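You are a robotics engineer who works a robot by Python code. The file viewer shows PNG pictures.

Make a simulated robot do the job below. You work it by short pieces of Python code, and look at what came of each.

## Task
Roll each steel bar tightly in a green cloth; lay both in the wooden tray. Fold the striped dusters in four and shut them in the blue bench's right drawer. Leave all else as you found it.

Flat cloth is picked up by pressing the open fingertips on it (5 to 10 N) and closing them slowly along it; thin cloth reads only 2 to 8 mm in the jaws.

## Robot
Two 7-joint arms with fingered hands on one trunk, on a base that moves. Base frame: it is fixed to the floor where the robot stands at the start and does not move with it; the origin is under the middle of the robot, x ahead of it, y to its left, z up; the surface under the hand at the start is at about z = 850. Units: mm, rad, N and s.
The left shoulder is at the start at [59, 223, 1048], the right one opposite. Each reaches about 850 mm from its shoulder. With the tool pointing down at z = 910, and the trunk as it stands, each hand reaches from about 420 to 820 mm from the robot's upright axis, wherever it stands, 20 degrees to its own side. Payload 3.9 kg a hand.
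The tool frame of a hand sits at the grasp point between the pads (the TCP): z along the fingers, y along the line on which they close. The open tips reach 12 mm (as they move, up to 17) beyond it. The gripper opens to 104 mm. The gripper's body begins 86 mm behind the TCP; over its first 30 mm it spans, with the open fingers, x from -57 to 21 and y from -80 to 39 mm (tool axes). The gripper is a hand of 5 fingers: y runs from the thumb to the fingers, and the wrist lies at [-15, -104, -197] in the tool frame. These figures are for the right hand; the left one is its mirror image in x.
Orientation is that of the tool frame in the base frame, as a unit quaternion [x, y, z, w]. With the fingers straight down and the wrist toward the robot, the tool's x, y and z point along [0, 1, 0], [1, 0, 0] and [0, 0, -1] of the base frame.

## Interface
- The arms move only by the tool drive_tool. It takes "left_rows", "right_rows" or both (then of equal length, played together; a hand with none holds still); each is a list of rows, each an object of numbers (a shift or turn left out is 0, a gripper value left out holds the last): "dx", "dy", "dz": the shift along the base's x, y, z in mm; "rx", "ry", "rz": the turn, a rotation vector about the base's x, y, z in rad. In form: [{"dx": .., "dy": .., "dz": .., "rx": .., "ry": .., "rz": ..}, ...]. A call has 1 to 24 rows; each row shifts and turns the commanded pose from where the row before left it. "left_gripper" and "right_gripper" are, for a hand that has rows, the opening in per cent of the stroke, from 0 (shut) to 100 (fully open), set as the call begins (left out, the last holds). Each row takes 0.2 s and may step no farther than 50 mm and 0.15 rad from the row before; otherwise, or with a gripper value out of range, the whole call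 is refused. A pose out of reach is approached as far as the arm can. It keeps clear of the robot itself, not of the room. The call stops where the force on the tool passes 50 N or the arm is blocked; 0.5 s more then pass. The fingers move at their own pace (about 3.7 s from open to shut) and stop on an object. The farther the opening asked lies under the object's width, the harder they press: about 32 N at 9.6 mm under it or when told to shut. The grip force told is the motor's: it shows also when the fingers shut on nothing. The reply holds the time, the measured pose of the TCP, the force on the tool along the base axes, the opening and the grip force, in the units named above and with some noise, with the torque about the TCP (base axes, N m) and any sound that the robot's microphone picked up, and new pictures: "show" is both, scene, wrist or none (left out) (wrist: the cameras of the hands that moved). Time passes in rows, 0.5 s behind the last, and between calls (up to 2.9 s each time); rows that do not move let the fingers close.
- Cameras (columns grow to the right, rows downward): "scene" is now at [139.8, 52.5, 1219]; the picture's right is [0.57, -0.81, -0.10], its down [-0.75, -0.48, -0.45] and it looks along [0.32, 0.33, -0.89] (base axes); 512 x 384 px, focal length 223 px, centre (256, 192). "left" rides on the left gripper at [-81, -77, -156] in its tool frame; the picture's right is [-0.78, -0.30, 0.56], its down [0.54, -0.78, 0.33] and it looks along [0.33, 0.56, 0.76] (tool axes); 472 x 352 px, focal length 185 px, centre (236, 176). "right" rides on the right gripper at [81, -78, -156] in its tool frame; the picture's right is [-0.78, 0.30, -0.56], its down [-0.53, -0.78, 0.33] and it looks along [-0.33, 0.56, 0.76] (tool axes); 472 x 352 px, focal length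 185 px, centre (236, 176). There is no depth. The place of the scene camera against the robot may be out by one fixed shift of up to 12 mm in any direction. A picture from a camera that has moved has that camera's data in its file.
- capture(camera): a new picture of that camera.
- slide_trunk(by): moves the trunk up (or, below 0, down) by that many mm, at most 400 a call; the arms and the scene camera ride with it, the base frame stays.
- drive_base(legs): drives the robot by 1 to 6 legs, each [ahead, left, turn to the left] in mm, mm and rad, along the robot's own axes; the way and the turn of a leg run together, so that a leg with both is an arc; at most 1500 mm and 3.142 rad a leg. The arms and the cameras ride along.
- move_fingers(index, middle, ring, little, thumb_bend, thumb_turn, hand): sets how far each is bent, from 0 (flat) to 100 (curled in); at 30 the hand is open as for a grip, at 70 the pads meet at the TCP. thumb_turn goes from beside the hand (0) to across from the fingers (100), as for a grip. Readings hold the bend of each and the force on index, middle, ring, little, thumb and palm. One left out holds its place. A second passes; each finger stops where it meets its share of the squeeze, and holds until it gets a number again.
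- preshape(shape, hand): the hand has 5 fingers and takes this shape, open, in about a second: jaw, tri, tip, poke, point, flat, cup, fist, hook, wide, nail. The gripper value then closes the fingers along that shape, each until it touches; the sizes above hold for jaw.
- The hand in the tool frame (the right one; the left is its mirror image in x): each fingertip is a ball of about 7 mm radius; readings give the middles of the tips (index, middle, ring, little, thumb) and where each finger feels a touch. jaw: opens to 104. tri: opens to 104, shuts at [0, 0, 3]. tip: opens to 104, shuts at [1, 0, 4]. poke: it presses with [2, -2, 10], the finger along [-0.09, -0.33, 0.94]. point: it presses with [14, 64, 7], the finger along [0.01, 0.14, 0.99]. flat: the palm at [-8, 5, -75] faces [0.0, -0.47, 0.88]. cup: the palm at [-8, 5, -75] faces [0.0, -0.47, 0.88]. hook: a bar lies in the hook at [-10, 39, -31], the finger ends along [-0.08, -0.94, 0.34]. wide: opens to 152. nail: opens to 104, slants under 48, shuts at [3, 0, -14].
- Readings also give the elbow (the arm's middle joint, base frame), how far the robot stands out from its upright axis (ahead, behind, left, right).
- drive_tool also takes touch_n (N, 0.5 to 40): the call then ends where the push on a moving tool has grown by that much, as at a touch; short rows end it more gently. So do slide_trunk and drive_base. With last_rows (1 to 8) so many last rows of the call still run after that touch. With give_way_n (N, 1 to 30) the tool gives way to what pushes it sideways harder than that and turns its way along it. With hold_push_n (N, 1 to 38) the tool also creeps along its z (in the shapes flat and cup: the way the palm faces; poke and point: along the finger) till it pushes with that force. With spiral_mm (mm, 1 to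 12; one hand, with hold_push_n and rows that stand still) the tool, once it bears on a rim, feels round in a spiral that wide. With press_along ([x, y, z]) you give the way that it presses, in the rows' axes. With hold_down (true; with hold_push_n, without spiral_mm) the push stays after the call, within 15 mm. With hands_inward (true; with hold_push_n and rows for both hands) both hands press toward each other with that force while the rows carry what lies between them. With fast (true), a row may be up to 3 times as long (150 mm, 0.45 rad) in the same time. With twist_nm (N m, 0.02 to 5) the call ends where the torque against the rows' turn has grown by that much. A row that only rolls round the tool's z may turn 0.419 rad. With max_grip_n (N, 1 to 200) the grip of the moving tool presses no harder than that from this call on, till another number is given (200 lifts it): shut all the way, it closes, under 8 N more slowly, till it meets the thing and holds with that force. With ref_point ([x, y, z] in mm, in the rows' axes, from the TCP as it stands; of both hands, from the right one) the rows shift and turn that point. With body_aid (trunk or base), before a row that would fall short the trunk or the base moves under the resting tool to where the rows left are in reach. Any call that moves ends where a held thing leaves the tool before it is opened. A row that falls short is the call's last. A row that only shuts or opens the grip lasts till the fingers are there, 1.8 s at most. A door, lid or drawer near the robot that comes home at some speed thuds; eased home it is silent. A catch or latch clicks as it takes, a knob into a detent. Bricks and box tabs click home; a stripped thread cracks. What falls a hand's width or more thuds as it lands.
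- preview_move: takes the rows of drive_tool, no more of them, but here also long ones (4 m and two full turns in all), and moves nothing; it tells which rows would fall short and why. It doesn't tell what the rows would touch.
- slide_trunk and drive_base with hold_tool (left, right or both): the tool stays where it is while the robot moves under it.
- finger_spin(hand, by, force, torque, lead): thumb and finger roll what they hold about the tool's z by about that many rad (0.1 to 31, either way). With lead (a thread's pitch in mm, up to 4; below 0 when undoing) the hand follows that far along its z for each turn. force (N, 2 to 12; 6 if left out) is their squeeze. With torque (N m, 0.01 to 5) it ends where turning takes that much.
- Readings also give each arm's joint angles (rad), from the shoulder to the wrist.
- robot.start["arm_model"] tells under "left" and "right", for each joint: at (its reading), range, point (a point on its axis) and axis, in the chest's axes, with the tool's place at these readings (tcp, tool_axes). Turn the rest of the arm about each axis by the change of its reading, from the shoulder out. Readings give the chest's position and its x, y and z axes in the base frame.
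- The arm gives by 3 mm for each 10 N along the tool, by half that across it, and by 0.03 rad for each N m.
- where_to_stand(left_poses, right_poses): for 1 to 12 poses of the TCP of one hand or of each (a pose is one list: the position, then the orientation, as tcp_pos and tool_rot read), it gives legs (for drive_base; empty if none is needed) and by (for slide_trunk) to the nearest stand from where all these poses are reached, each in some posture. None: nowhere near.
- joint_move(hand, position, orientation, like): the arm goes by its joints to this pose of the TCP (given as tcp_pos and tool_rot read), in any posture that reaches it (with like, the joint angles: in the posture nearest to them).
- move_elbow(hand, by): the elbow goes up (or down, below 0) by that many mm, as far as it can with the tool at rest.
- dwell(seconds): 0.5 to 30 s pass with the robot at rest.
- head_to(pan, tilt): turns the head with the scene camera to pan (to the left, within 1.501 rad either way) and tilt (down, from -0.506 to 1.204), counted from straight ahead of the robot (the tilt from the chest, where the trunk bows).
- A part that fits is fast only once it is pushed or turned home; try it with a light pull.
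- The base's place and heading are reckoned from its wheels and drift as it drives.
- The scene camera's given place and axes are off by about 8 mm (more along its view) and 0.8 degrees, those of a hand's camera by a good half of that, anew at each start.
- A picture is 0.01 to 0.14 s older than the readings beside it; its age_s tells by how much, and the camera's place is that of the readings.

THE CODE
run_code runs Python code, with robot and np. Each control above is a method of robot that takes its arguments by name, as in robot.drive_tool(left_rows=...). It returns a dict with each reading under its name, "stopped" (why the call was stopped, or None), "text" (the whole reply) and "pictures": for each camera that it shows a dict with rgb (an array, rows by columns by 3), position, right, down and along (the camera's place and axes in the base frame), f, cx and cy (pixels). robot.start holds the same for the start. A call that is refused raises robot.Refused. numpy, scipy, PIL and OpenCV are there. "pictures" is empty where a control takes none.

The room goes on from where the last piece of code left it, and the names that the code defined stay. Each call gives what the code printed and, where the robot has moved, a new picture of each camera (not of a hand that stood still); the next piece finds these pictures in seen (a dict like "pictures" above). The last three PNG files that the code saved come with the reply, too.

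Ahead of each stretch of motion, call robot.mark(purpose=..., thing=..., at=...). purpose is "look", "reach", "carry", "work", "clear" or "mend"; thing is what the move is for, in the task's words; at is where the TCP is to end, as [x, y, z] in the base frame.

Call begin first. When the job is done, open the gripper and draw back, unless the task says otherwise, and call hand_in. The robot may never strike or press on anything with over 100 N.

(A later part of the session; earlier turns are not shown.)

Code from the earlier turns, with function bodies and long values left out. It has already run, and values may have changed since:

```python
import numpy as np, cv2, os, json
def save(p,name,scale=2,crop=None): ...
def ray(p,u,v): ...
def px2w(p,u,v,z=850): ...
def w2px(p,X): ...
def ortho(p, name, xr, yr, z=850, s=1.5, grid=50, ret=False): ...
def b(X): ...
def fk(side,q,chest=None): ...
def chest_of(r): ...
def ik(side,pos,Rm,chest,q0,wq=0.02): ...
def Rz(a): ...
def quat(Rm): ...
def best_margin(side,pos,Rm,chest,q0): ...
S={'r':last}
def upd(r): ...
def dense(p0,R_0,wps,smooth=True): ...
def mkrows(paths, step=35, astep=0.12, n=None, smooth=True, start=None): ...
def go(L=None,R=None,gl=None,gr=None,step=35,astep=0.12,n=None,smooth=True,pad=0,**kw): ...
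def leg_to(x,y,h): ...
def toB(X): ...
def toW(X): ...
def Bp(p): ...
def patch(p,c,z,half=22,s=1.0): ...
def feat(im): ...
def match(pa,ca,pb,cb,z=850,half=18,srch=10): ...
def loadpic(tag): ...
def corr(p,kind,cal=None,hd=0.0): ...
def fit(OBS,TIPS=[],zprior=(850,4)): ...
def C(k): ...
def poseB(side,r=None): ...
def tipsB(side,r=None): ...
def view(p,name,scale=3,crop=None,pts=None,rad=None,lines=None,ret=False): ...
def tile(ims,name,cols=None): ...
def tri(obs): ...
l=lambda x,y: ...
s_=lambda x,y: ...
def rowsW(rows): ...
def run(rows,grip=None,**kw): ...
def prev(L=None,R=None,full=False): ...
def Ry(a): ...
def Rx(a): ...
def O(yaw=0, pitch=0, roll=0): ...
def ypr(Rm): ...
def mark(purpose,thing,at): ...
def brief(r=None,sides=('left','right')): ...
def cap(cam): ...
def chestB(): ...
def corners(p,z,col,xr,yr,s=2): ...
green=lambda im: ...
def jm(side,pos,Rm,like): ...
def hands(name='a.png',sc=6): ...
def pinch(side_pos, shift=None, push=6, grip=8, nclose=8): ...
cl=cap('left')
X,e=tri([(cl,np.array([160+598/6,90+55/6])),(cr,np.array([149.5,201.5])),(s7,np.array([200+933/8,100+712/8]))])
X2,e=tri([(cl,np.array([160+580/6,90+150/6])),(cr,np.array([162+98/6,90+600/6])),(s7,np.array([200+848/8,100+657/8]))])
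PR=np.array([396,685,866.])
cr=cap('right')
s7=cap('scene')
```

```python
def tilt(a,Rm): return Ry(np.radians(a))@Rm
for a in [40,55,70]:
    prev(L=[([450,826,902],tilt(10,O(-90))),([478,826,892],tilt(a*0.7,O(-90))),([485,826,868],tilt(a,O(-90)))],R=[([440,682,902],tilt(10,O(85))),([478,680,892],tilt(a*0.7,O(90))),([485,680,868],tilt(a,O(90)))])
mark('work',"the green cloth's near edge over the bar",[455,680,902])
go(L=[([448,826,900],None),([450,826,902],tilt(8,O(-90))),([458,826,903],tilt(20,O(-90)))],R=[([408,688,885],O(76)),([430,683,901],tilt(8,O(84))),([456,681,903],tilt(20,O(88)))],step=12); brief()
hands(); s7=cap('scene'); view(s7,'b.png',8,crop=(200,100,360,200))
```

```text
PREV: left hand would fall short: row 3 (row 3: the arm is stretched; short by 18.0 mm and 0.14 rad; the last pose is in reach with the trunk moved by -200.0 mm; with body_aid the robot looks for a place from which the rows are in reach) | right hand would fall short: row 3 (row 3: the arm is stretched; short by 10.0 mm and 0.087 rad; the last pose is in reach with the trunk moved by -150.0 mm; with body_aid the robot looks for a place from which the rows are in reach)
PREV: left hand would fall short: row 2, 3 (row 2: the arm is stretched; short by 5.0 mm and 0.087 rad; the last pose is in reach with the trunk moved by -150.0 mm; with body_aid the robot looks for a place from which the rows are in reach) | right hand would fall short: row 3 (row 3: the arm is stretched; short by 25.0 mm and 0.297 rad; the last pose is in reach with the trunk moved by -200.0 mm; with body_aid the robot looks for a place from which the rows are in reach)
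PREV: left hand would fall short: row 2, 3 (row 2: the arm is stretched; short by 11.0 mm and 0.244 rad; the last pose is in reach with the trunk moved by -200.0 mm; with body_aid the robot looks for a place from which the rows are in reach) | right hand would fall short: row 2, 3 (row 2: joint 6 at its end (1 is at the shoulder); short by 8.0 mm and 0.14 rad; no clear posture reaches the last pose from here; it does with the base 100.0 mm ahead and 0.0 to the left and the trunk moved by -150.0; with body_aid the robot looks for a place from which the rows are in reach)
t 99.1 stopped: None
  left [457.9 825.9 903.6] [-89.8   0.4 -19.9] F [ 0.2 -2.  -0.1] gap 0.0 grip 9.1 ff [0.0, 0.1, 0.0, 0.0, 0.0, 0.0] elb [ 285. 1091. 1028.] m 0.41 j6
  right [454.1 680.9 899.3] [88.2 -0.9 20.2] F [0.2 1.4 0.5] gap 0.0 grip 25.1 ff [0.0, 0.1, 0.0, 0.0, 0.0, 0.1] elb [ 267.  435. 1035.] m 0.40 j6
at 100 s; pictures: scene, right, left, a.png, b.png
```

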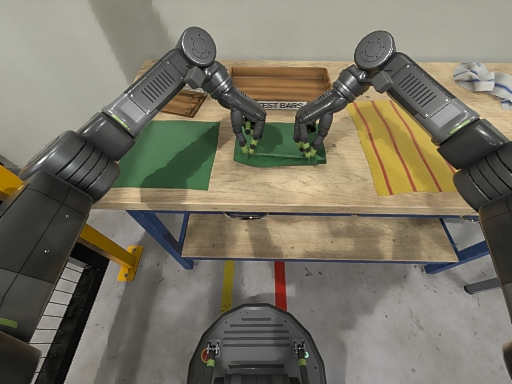

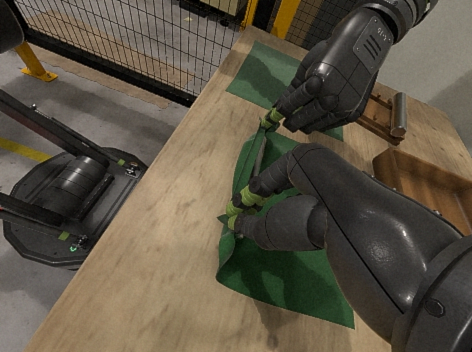

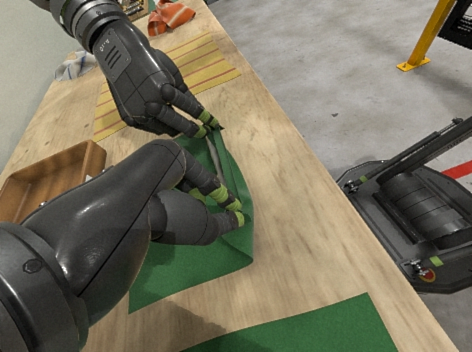

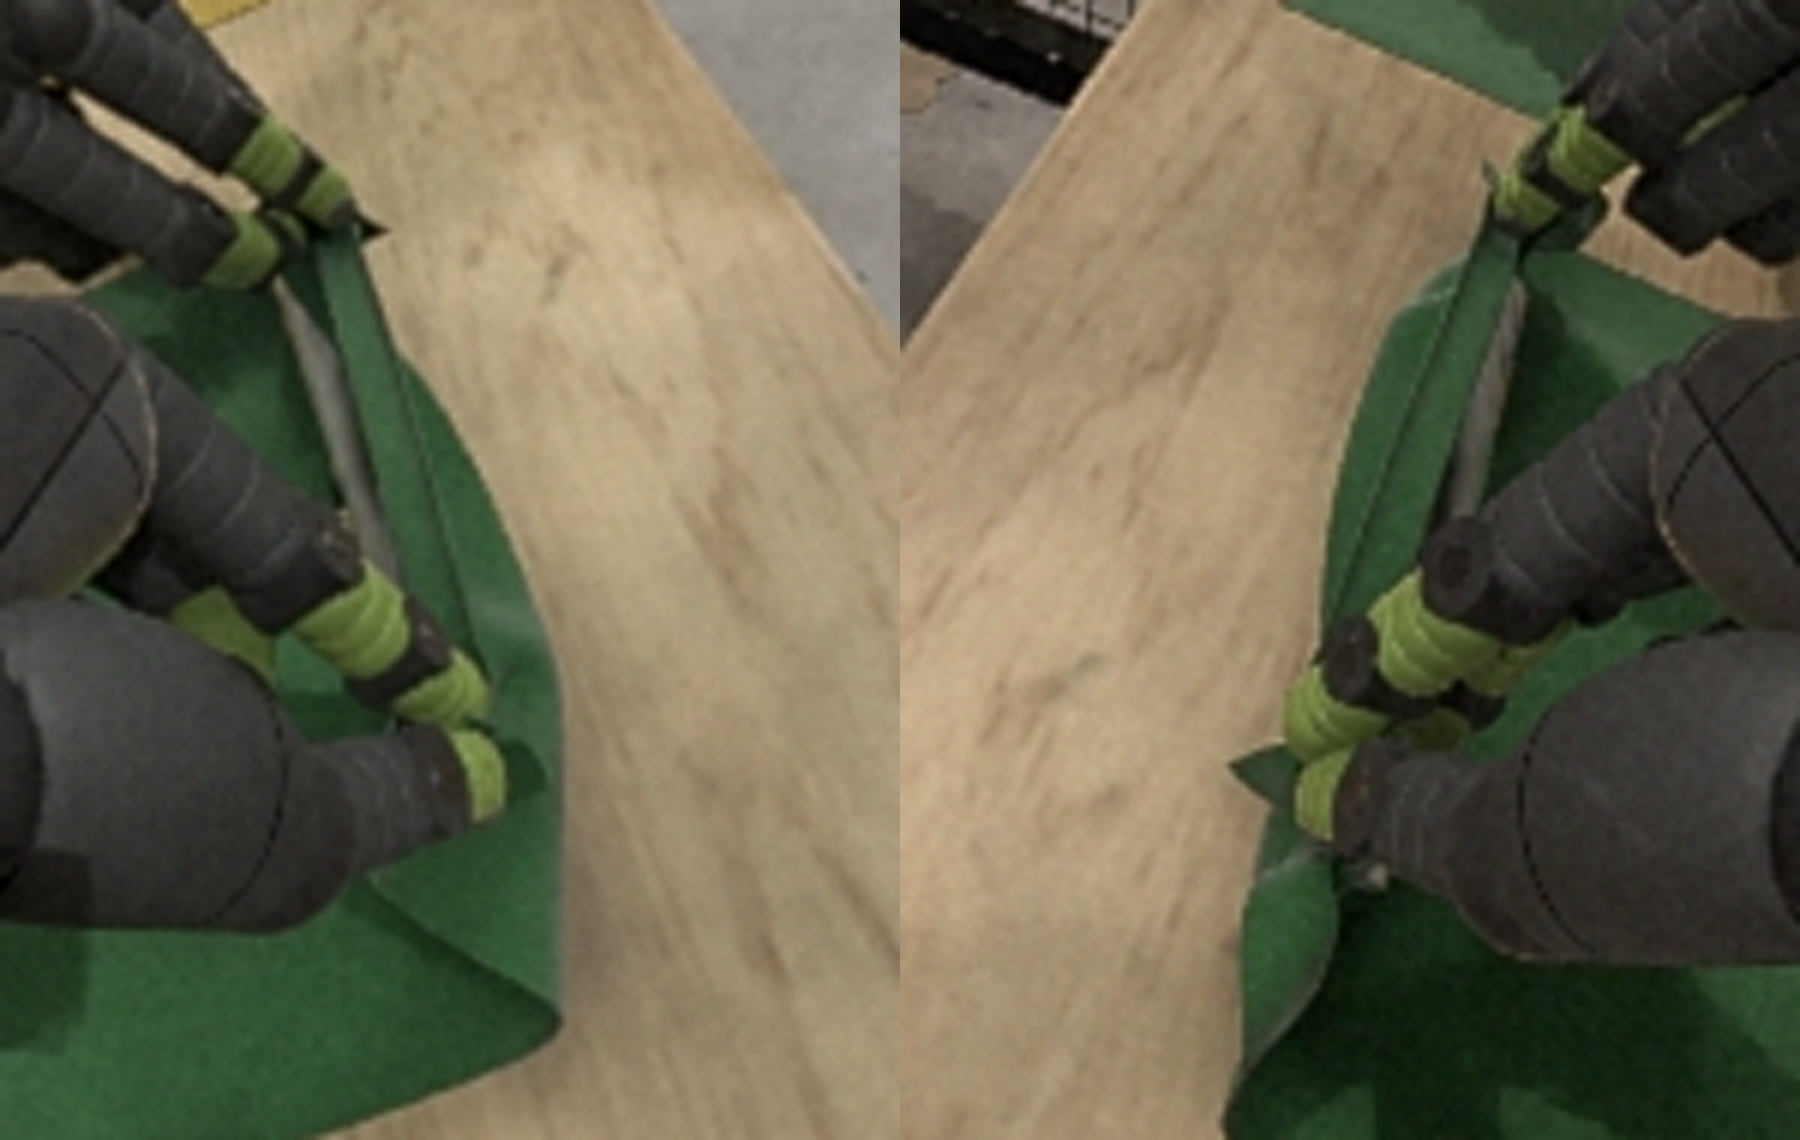

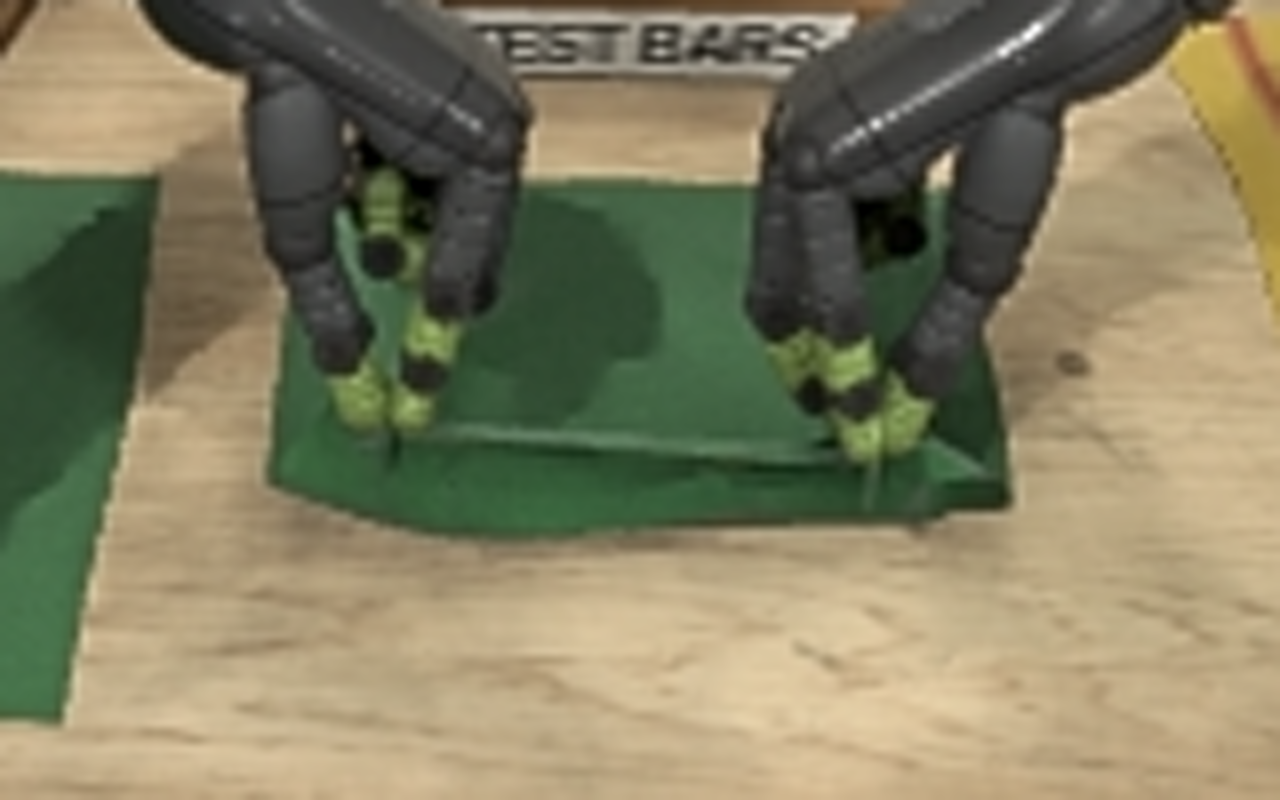

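```python
mark('work',"the green cloth's near edge over the bar",[482,683,866])
go(L=[([474,824.5,893],tilt(26,O(-90))),([483,824.5,868],tilt(30,O(-90)))],R=[([474,682,893],tilt(26,O(90))),([483,682,868],tilt(30,O(90)))],step=9); brief()
cl,cr=hands(); s7=cap('scene'); view(s7,'b.png',8,crop=(200,100,360,200))
```

```text
t 101.6 stopped: None
  left [484.1 824.9 867.1] [-90.4  -0.4 -30. ] F [ 0.7 -2.   0. ] gap 0.0 grip 8.8 ff [0.0, 0.0, 0.0, 0.1, 0.0, 0.1] elb [ 295.  964. 1075.] m 0.02 j4
  right [484.5 681.9 868.5] [89.6  0.1 30.4] F [1.6 1.3 3.4] gap 0.0 grip 25.3 ff [2.6, 0.0, 0.0, 0.1, 0.1, 0.1] elb [ 297.  514. 1042.] m 0.21 j6
at 102 s; pictures: scene, right, left, a.png, b.png
```

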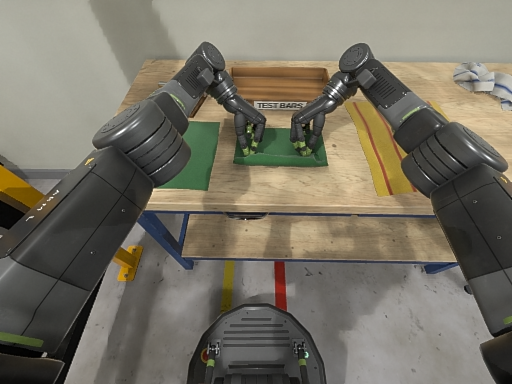

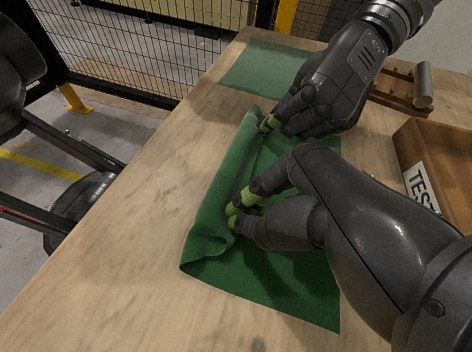

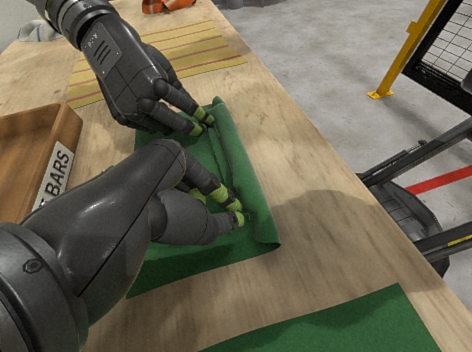

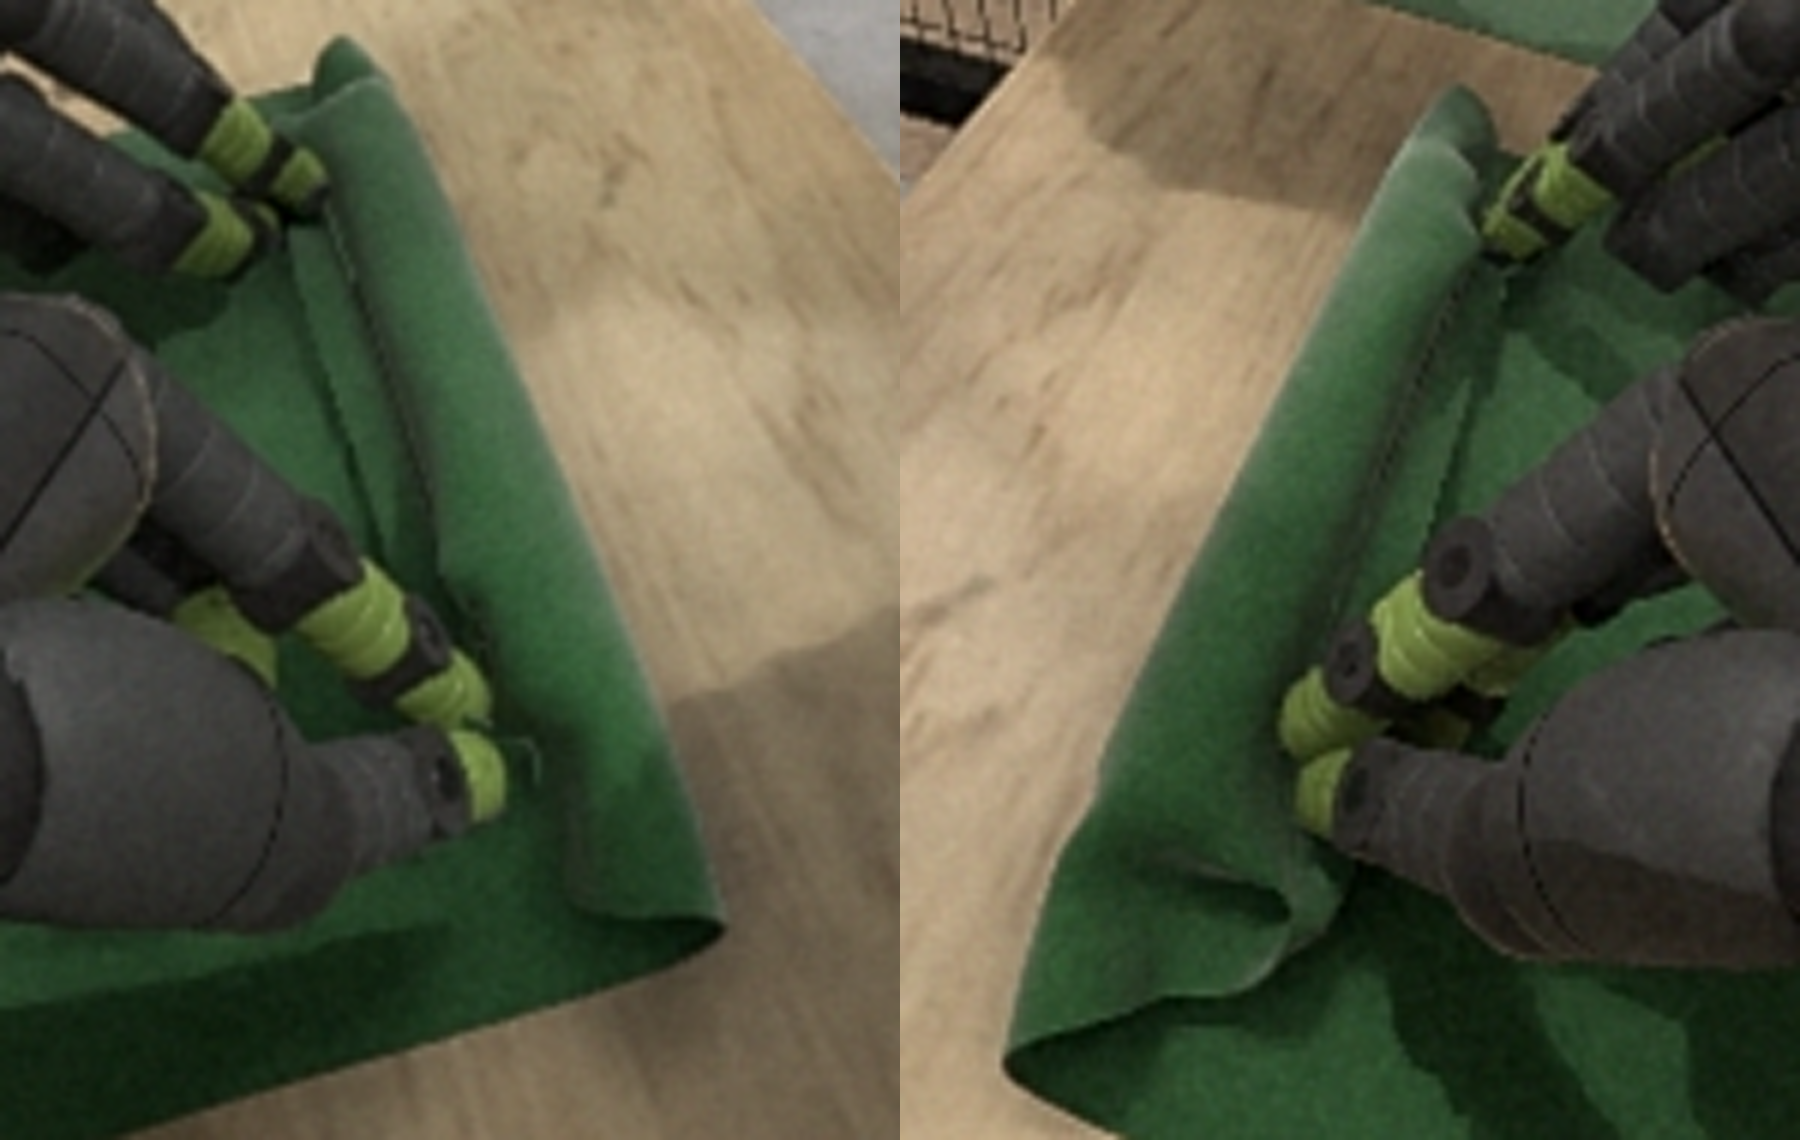

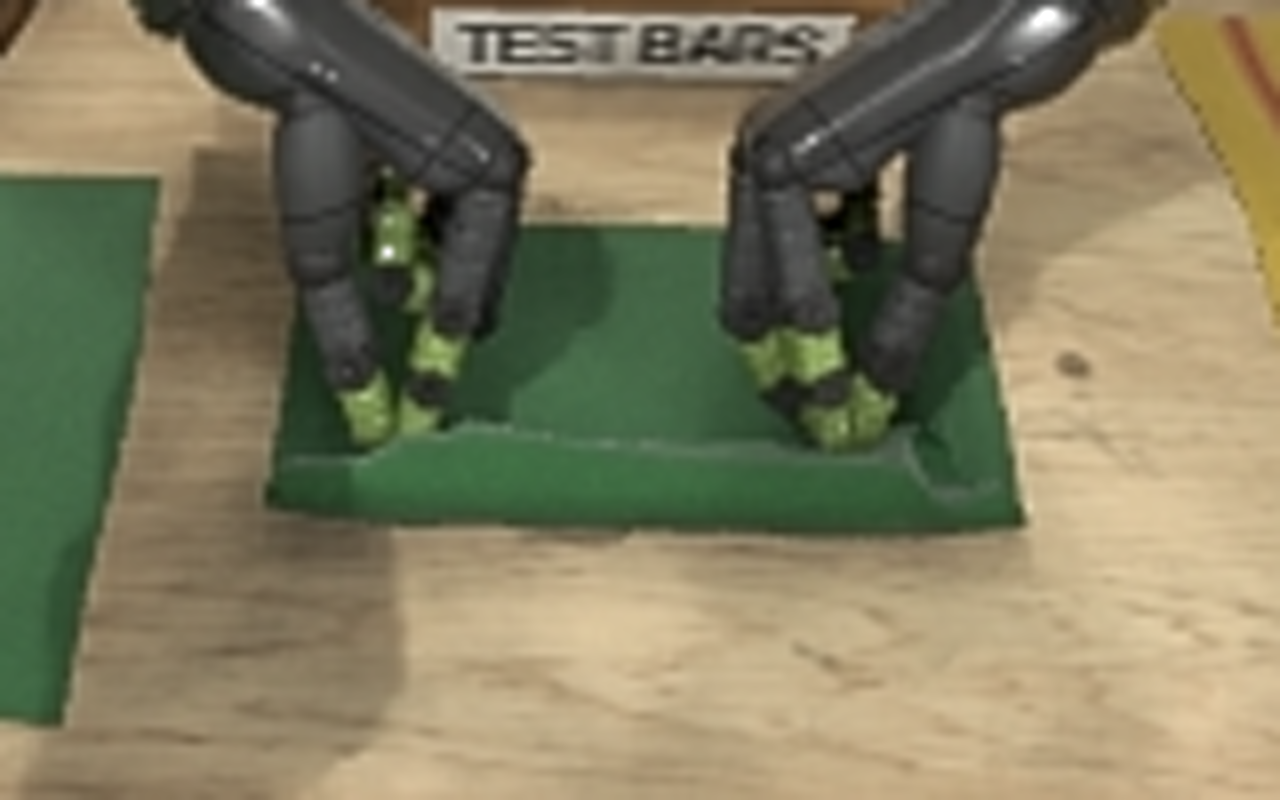

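```python
mark('clear',"the green cloth's near edge",[460,870,930])
run({'left':[dict(dz=0.5,dx=0.5)]*4,'right':[dict(dz=0.5,dx=0.5)]*4},{'left':22,'right':22}); brief()
go(L=[([490,826,890],tilt(24,O(-90))),([455,880,935],O(-60))],R=[([490,680,890],tilt(24,O(90))),([455,625,935],O(60))],step=22,astep=0.1); brief()
cl,cr=hands(); s7=cap('scene'); view(s7,'b.png',8,crop=(200,100,360,200))
tile([ortho(cl,None,(400,640),(590,900),z=856,s=2.8,ret=True),ortho(cr,None,(400,640),(590,900),z=856,s=2.8,ret=True)],'c.png')
```

```text
t 104.2 stopped: None
  left [484.3 825.4 869.4] [-90.4  -0.5 -30. ] F [-0.  -0.6 -0.8] gap 24.1 grip 0.0 ff [0.0, 0.0, 0.0, 0.0, 0.1, 0.0] elb [ 297.  984. 1066.] m 0.17 j4
  right [486.2 681.4 869.1] [89.5  0.1 30.2] F [ 0.2 -0.1  0.6] gap 23.5 grip 0.0 ff [0.1, 0.0, 0.1, 0.0, 0.0, 0.0] elb [ 297.  517. 1043.] m 0.21 j6
t 107.0 stopped: None
  left [452.8 880.1 935.4] [-60.    0.3  -0.1] F [ 0.1 -0.5 -0.5] gap 24.1 grip 0.0 ff [0.0, 0.1, 0.0, 0.0, 0.0, 0.1] elb [ 237. 1208. 1040.] m 0.76 j6
  right [453.7 624.7 936. ] [60.3 -0.3 -0.1] F [0.  0.1 0.2] gap 23.5 grip 0.1 ff [0.1, 0.1, 0.0, 0.0, 0.0, 0.0] elb [ 194.  333. 1058.] m 0.76 j4
at 107 s; pictures: scene, right, left, a.png, b.png, c.png
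```

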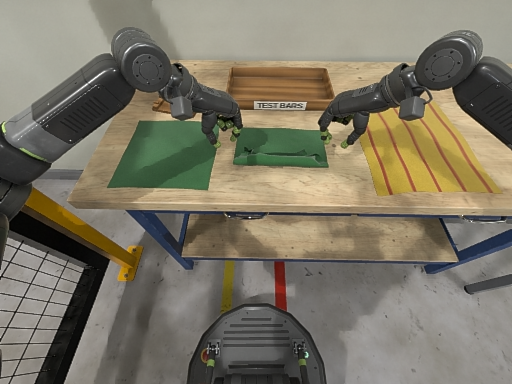

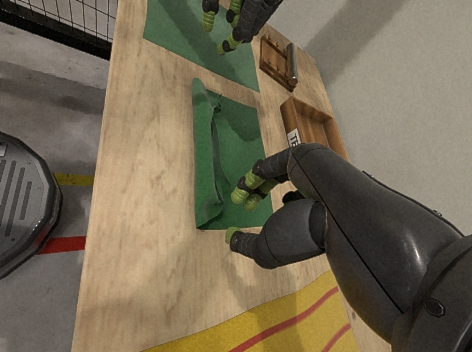

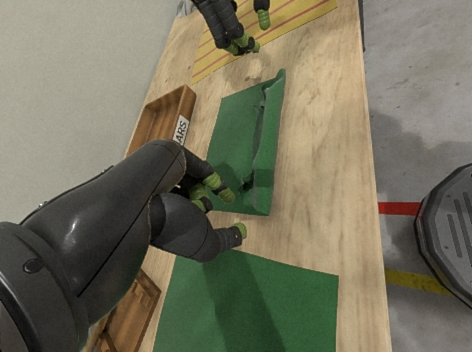

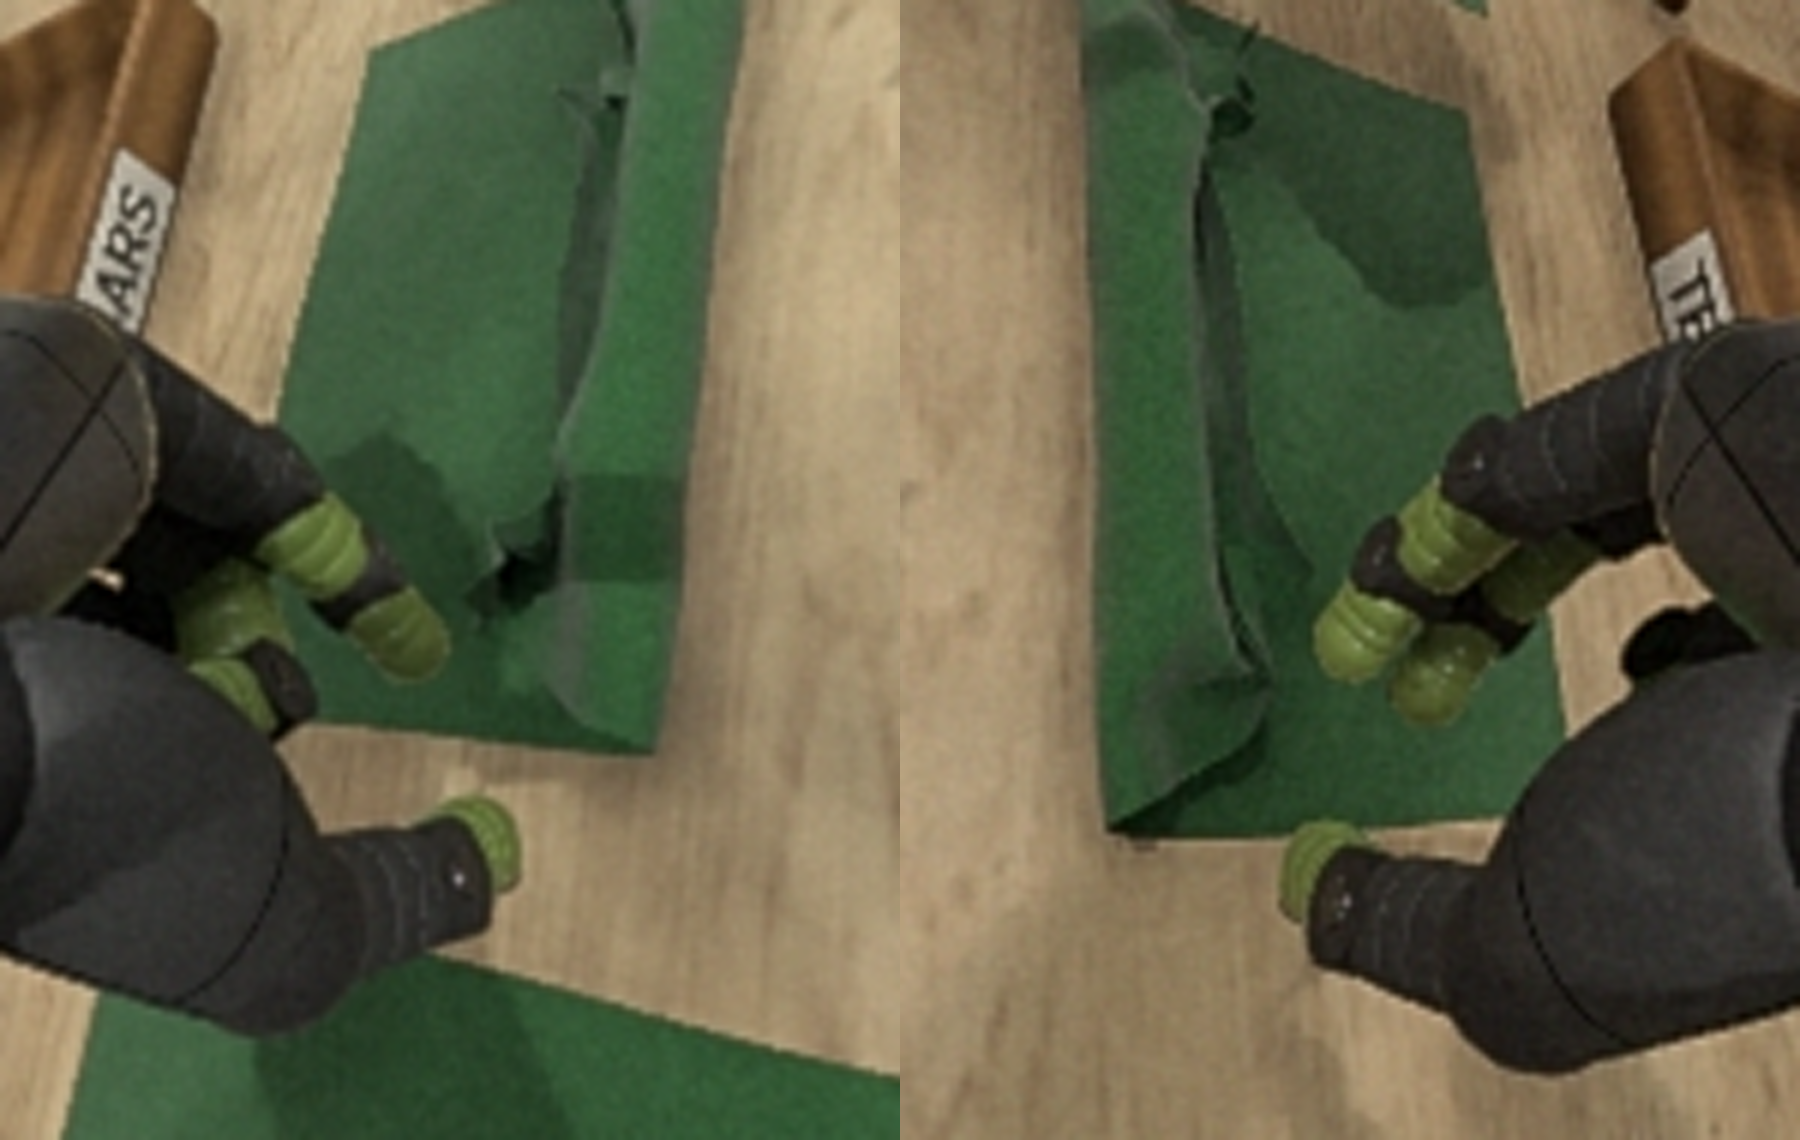

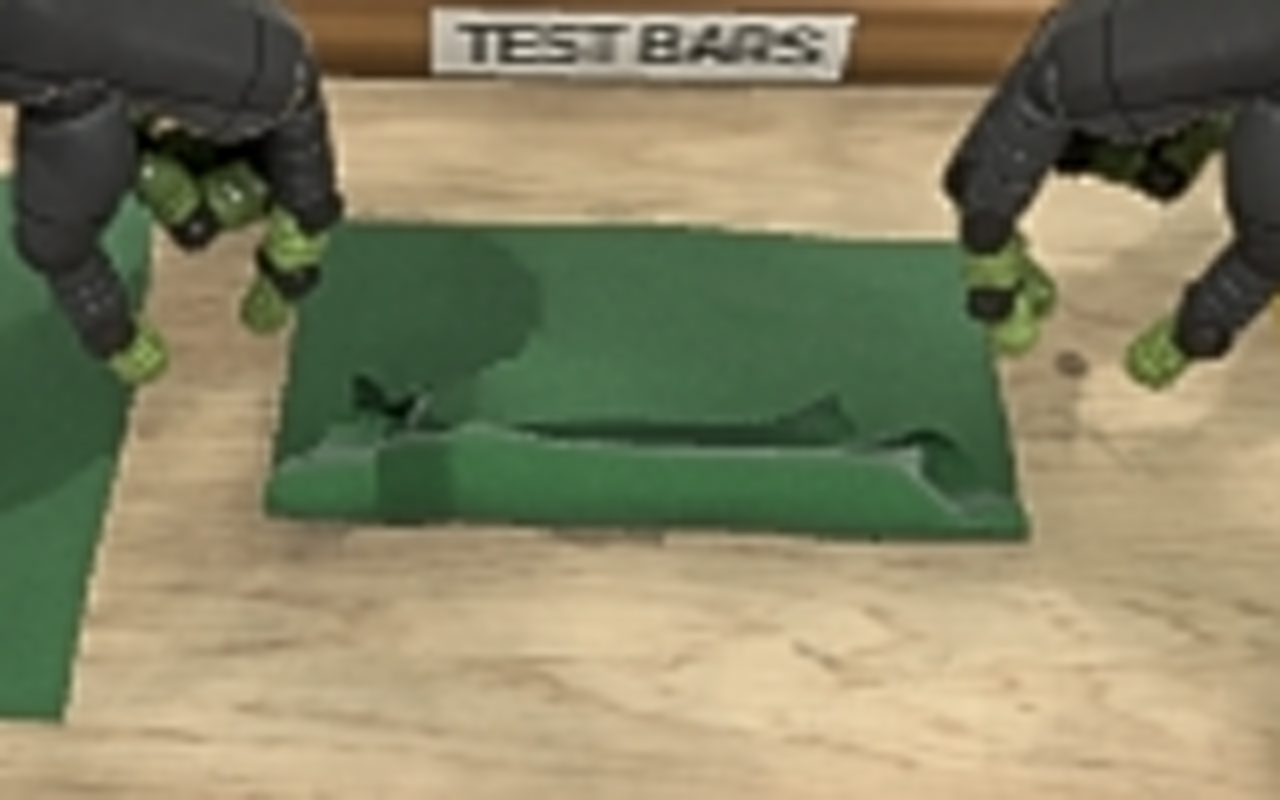

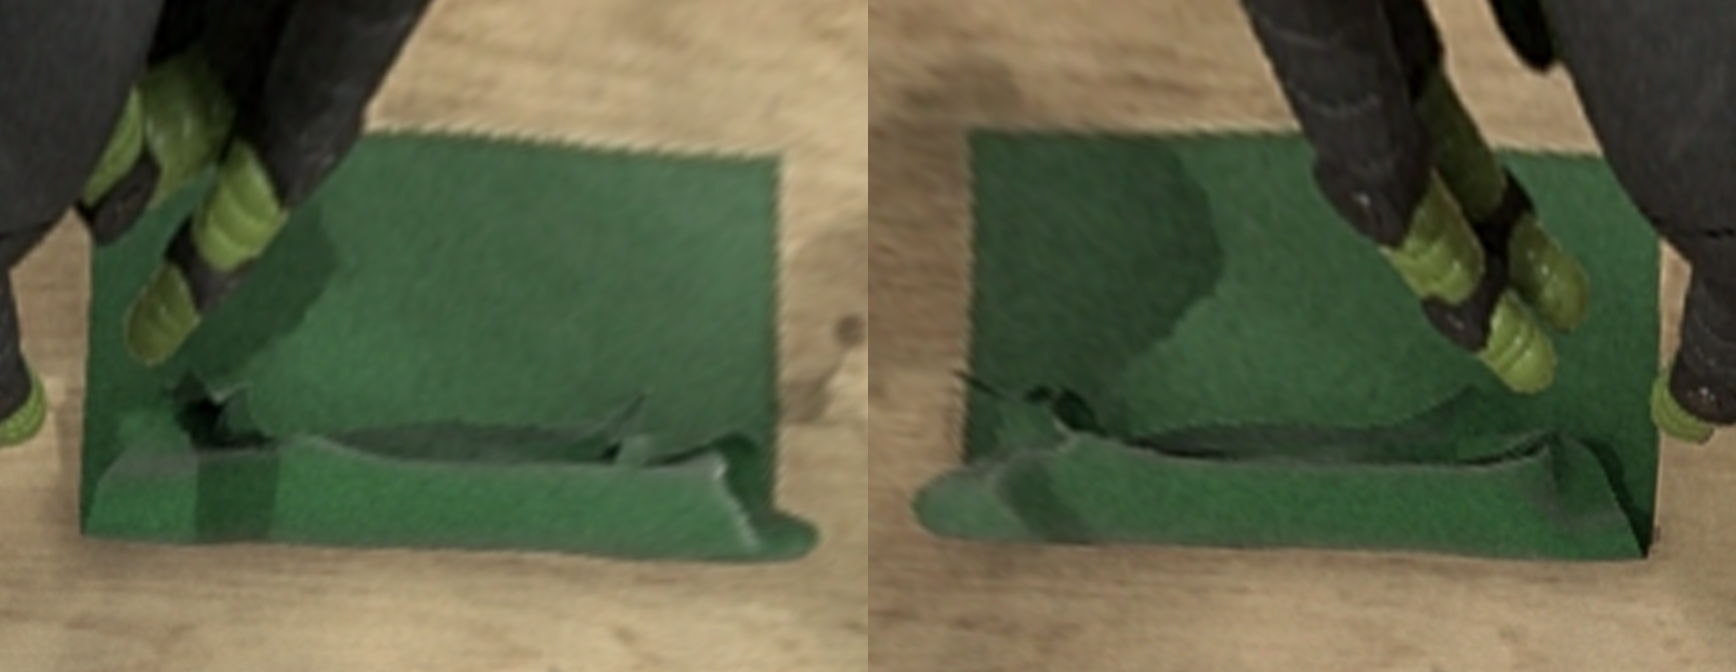

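```python
mark('reach','the first bar in its green cloth',[370,735,880])
upd(robot.preshape(shape='flat',hand='right')); print(S['r']['right_fingertips'],S['r']['right_bend'])
ft=np.array(S['r']['right_fingertips']); print((ft@O(0,28).T).round(1))
prev(R=[([400,700,925],O(15,20)),([365,760,890],O(0,28)),([365,760,865],O(0,28)),([540,760,865],O(0,28))])
```

```text
[[12.5, 92.4, -18.9], [-10.1, 98.9, -11.7], [-33.5, 94.1, -19.4], [-55.4, 68.5, -29.8], [46.0, 52.7, -44.2]] [3.0, 5.0, 4.0, 12.0, 33.0, 9.0]
[[ 72.7  12.5  60.1]
 [ 81.8 -10.1  56.8]
 [ 74.  -33.5  61.3]
 [ 46.5 -55.4  58.5]
 [ 25.8  46.   63.8]]
PREV: every row is in reach
at 108 s; pictures: scene, right
```

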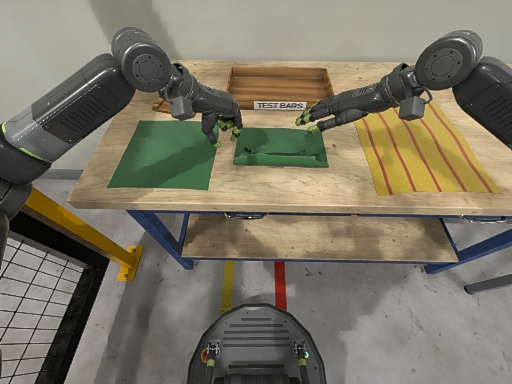

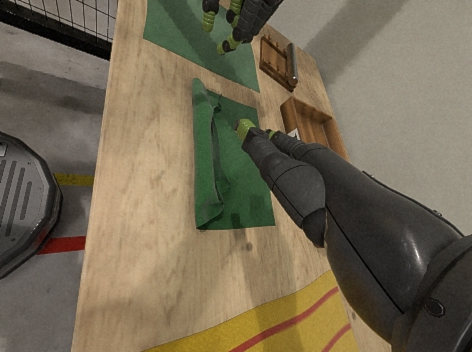

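```python
RF=O(-2,32)
mark('reach','the first bar in its green cloth',[395,764,838])
go(L=[([500,915,935],O(-75)),([540,935,930],O(-90))],R=[([410,705,895],O(20,22)),([395,764,842],RF)],step=25,astep=0.1); brief(); print(tipsB('right').round(1),S['r']['right_bend'])
cl=cap('left');cr=cap('right'); view(cl,'a.png',3);view(cr,'b.png',3)
```

```text
t 111.8 stopped: None
  left [540.5 934.3 928.9] [-90.    0.1  -0.2] F [ 0.3 -0.4 -0.4] gap 24.1 grip 0.0 ff [0.0, 0.0, 0.1, 0.0, 0.0, 0.0] elb [ 277. 1141. 1060.] m 0.47 j6
  right [395.5 764.  842. ] [-2.  31.9 -0.1] F [ 0.2 -0.2  0.3] gap 95.9 grip 0.1 ff [0.0, 0.1, 0.0, 0.0, 0.0, 0.0] elb [197. 459. 891.] m 0.28 j6
[[464.9 773.6 912.9]
 [474.6 751.2 915.4]
 [464.1 728.8 914.8]
 [439.1 707.6 913. ]
 [419.6 804.1 911.6]] [0.0, 0.0, 0.0, 0.0, 70.0, 0.0]
at 112 s; pictures: scene, right, left, a.png, b.png
```

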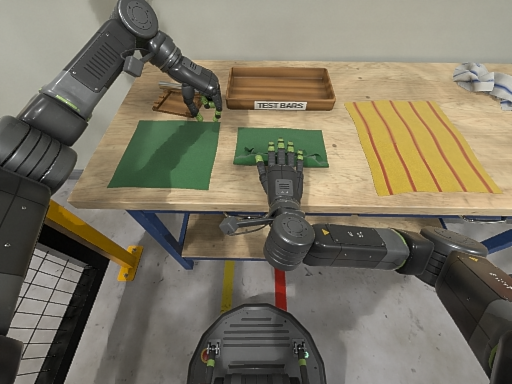

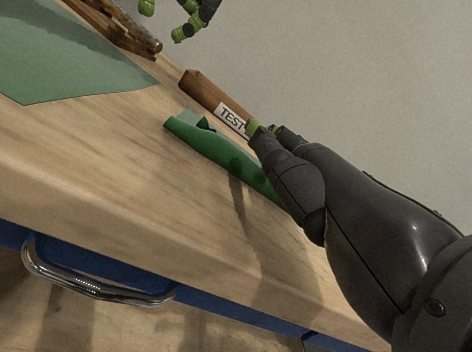

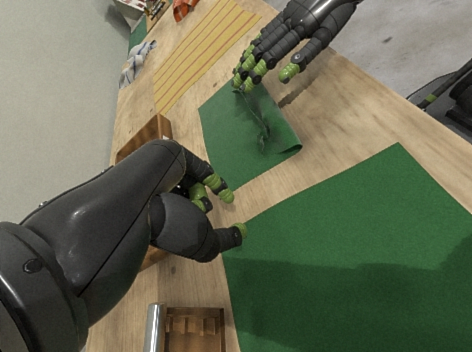

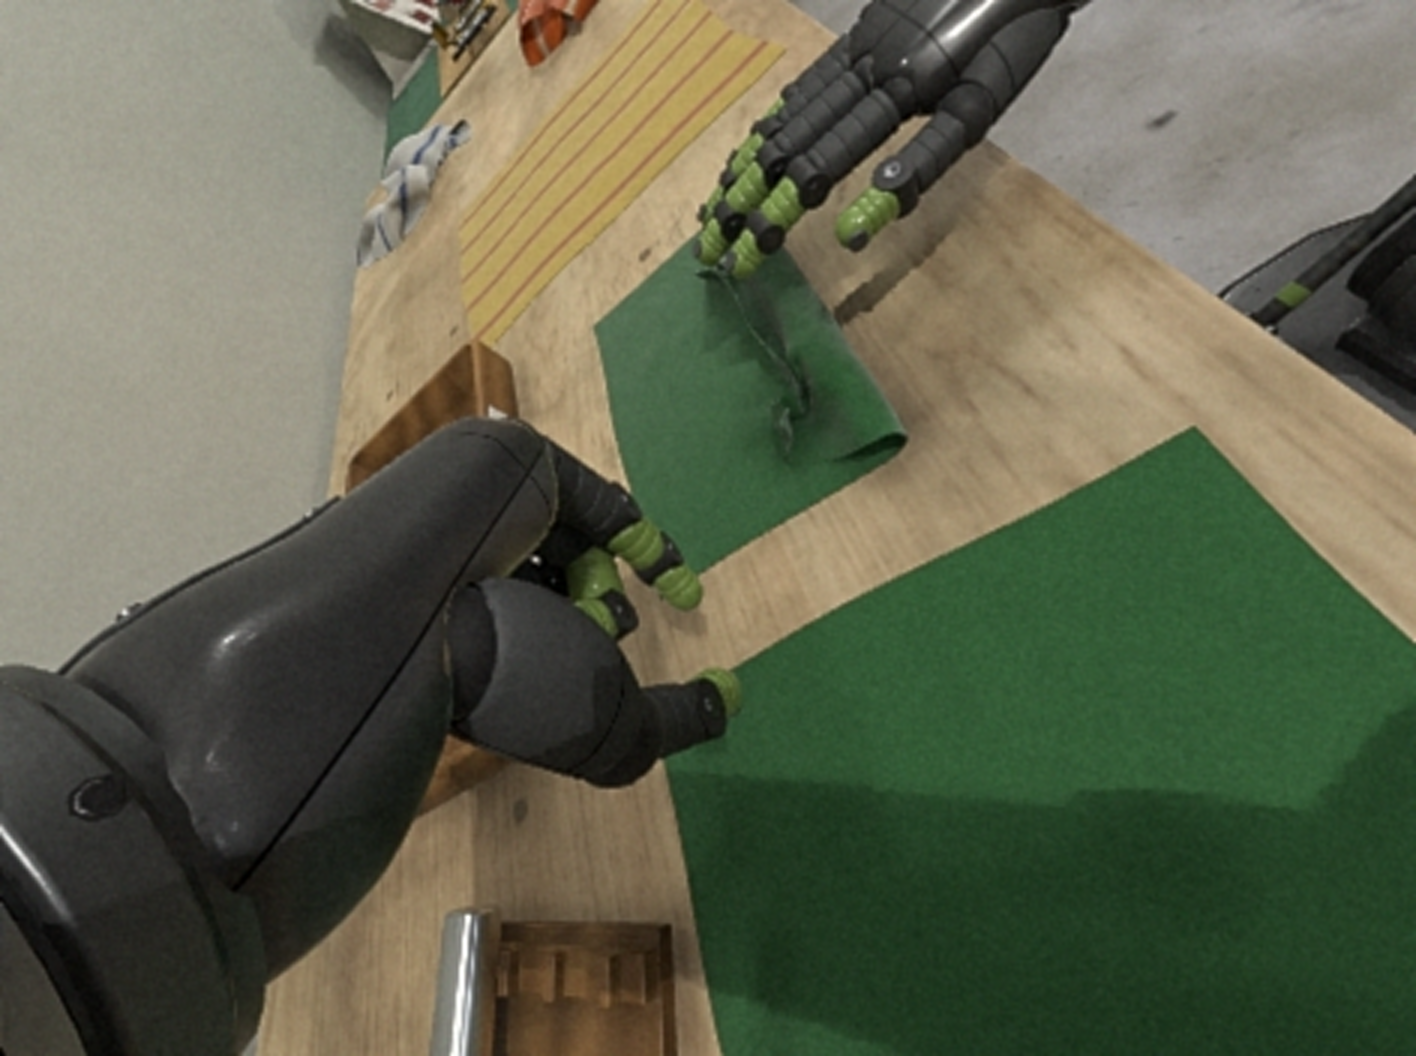

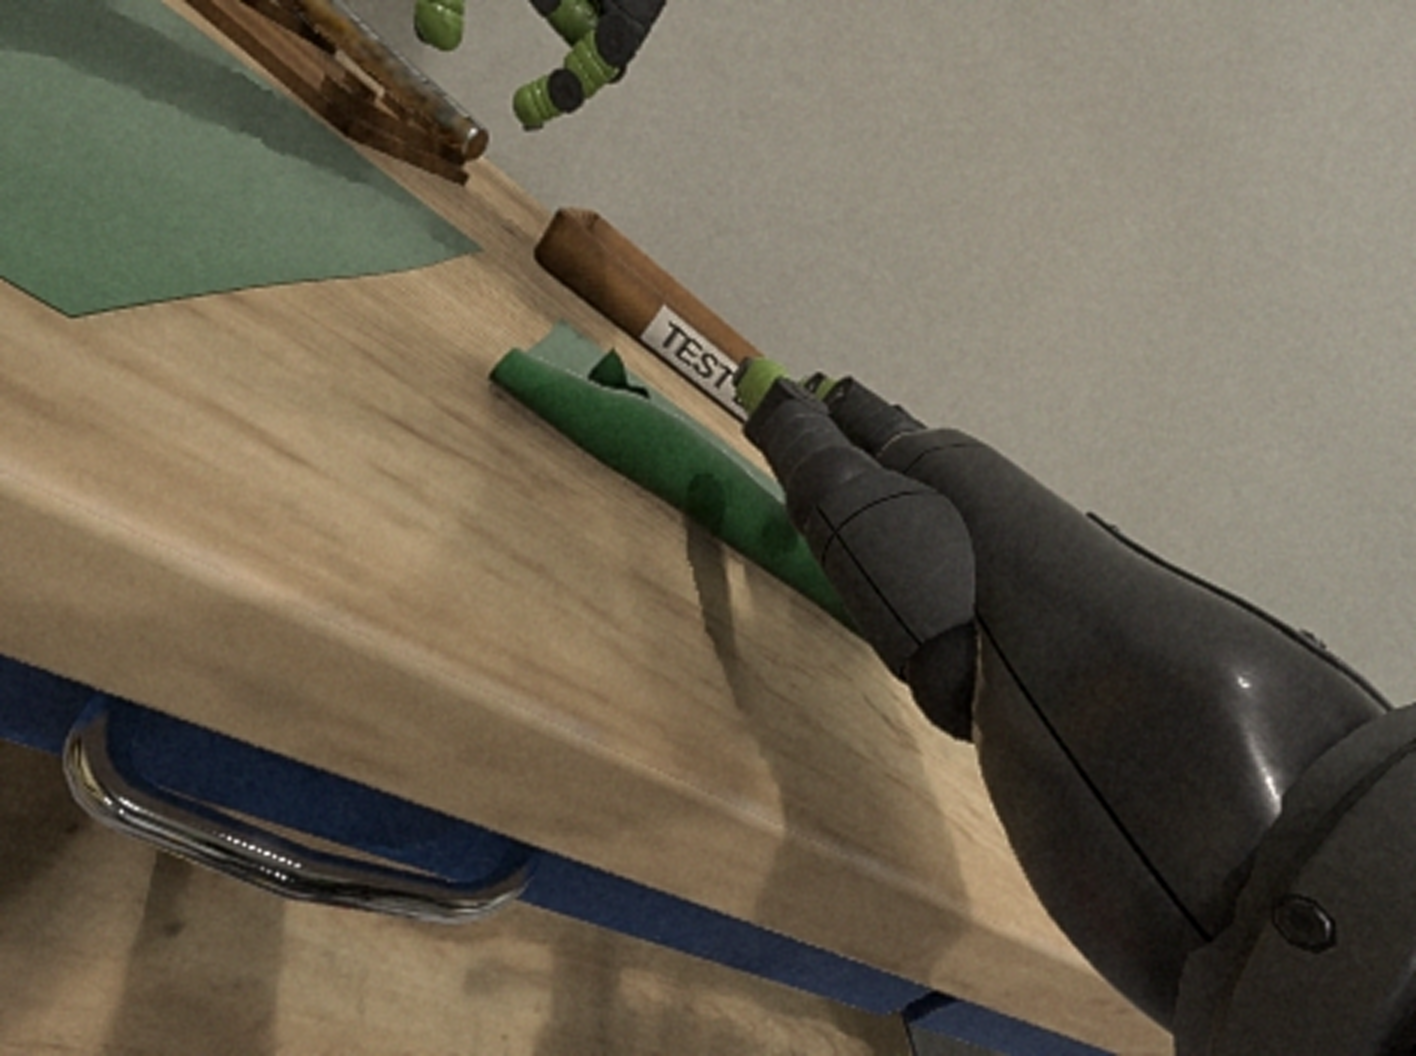

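```python
upd(robot.move_elbow(hand='right',by=110)); brief(sides=['right']); q=np.array(S['r']['right_joint angles']); print(q)
for u in [395,450,500,570]:
    q,e,er,m=ik('right',np.array([u,764,820.]),O(-2,28),chestB(),q,0.05); T,A,pts,_=fk('right',q,chestB()); print(u,round(e,1),round(m,2),pts[3].round(),pts[5].round())
prev(R=[([395,764,820],O(-2,28)),([570,758,820],O(-2,28))])
```

```text
t 113.0 stopped: None
  right [395.9 763.7 842.1] [-2.  32.  -0.1] F [ 0.1 -0.1 -0.2] gap 95.9 grip 0.1 ff [0.0, 0.0, 0.0, 0.0, 0.0, 0.0] elb [266. 463. 994.] m 0.18 j6
[ 1.297  0.438 -1.801  2.206 -0.096 -1.829  1.778]
395 0.0 0.23 [264. 460. 986.] [210. 755. 945.]
450 0.0 0.4 [268. 457. 999.] [265. 756. 945.]
500 0.0 0.55 [ 273.  462. 1007.] [315. 755. 945.]
570 0.0 0.76 [ 282.  479. 1016.] [385. 755. 945.]
PREV: every row is in reach
at 113 s; pictures: scene
```

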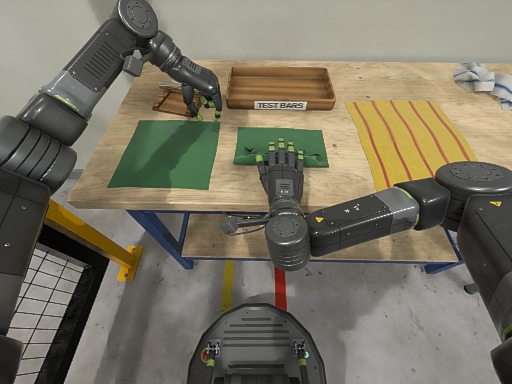

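```python
RF=O(-2,28)
mark('work','rolling the first bar in its green cloth',[440,766,820])
go(R=[([389,768,828],RF)],step=10,astep=0.05)
run({'right':[dict(dz=-2)]*8},touch_n=3); brief(sides=['right']); print(tipsB('right').round(1),S['r'].get('right_touch'))
cl=cap('left'); view(cl,'a.png',8,crop=(185,20,345,180))
```

```text
t 115.7 stopped: None
  right [388.5 768.2 812.7] [-2.2 27.9  0.2] F [0.1 0.3 1.6] gap 0.0 grip 0.0 ff [0.1, 0.0, 0.0, 0.0, 0.1, 0.0] elb [262. 465. 982.] m 0.22 j6
[[462.6 776.7 880.7]
 [472.6 754.8 880.2]
 [462.1 732.1 879.9]
 [437.1 711.2 880. ]
 [417.5 807.8 880.7]] None
at 116 s; pictures: scene, right, a.png
```

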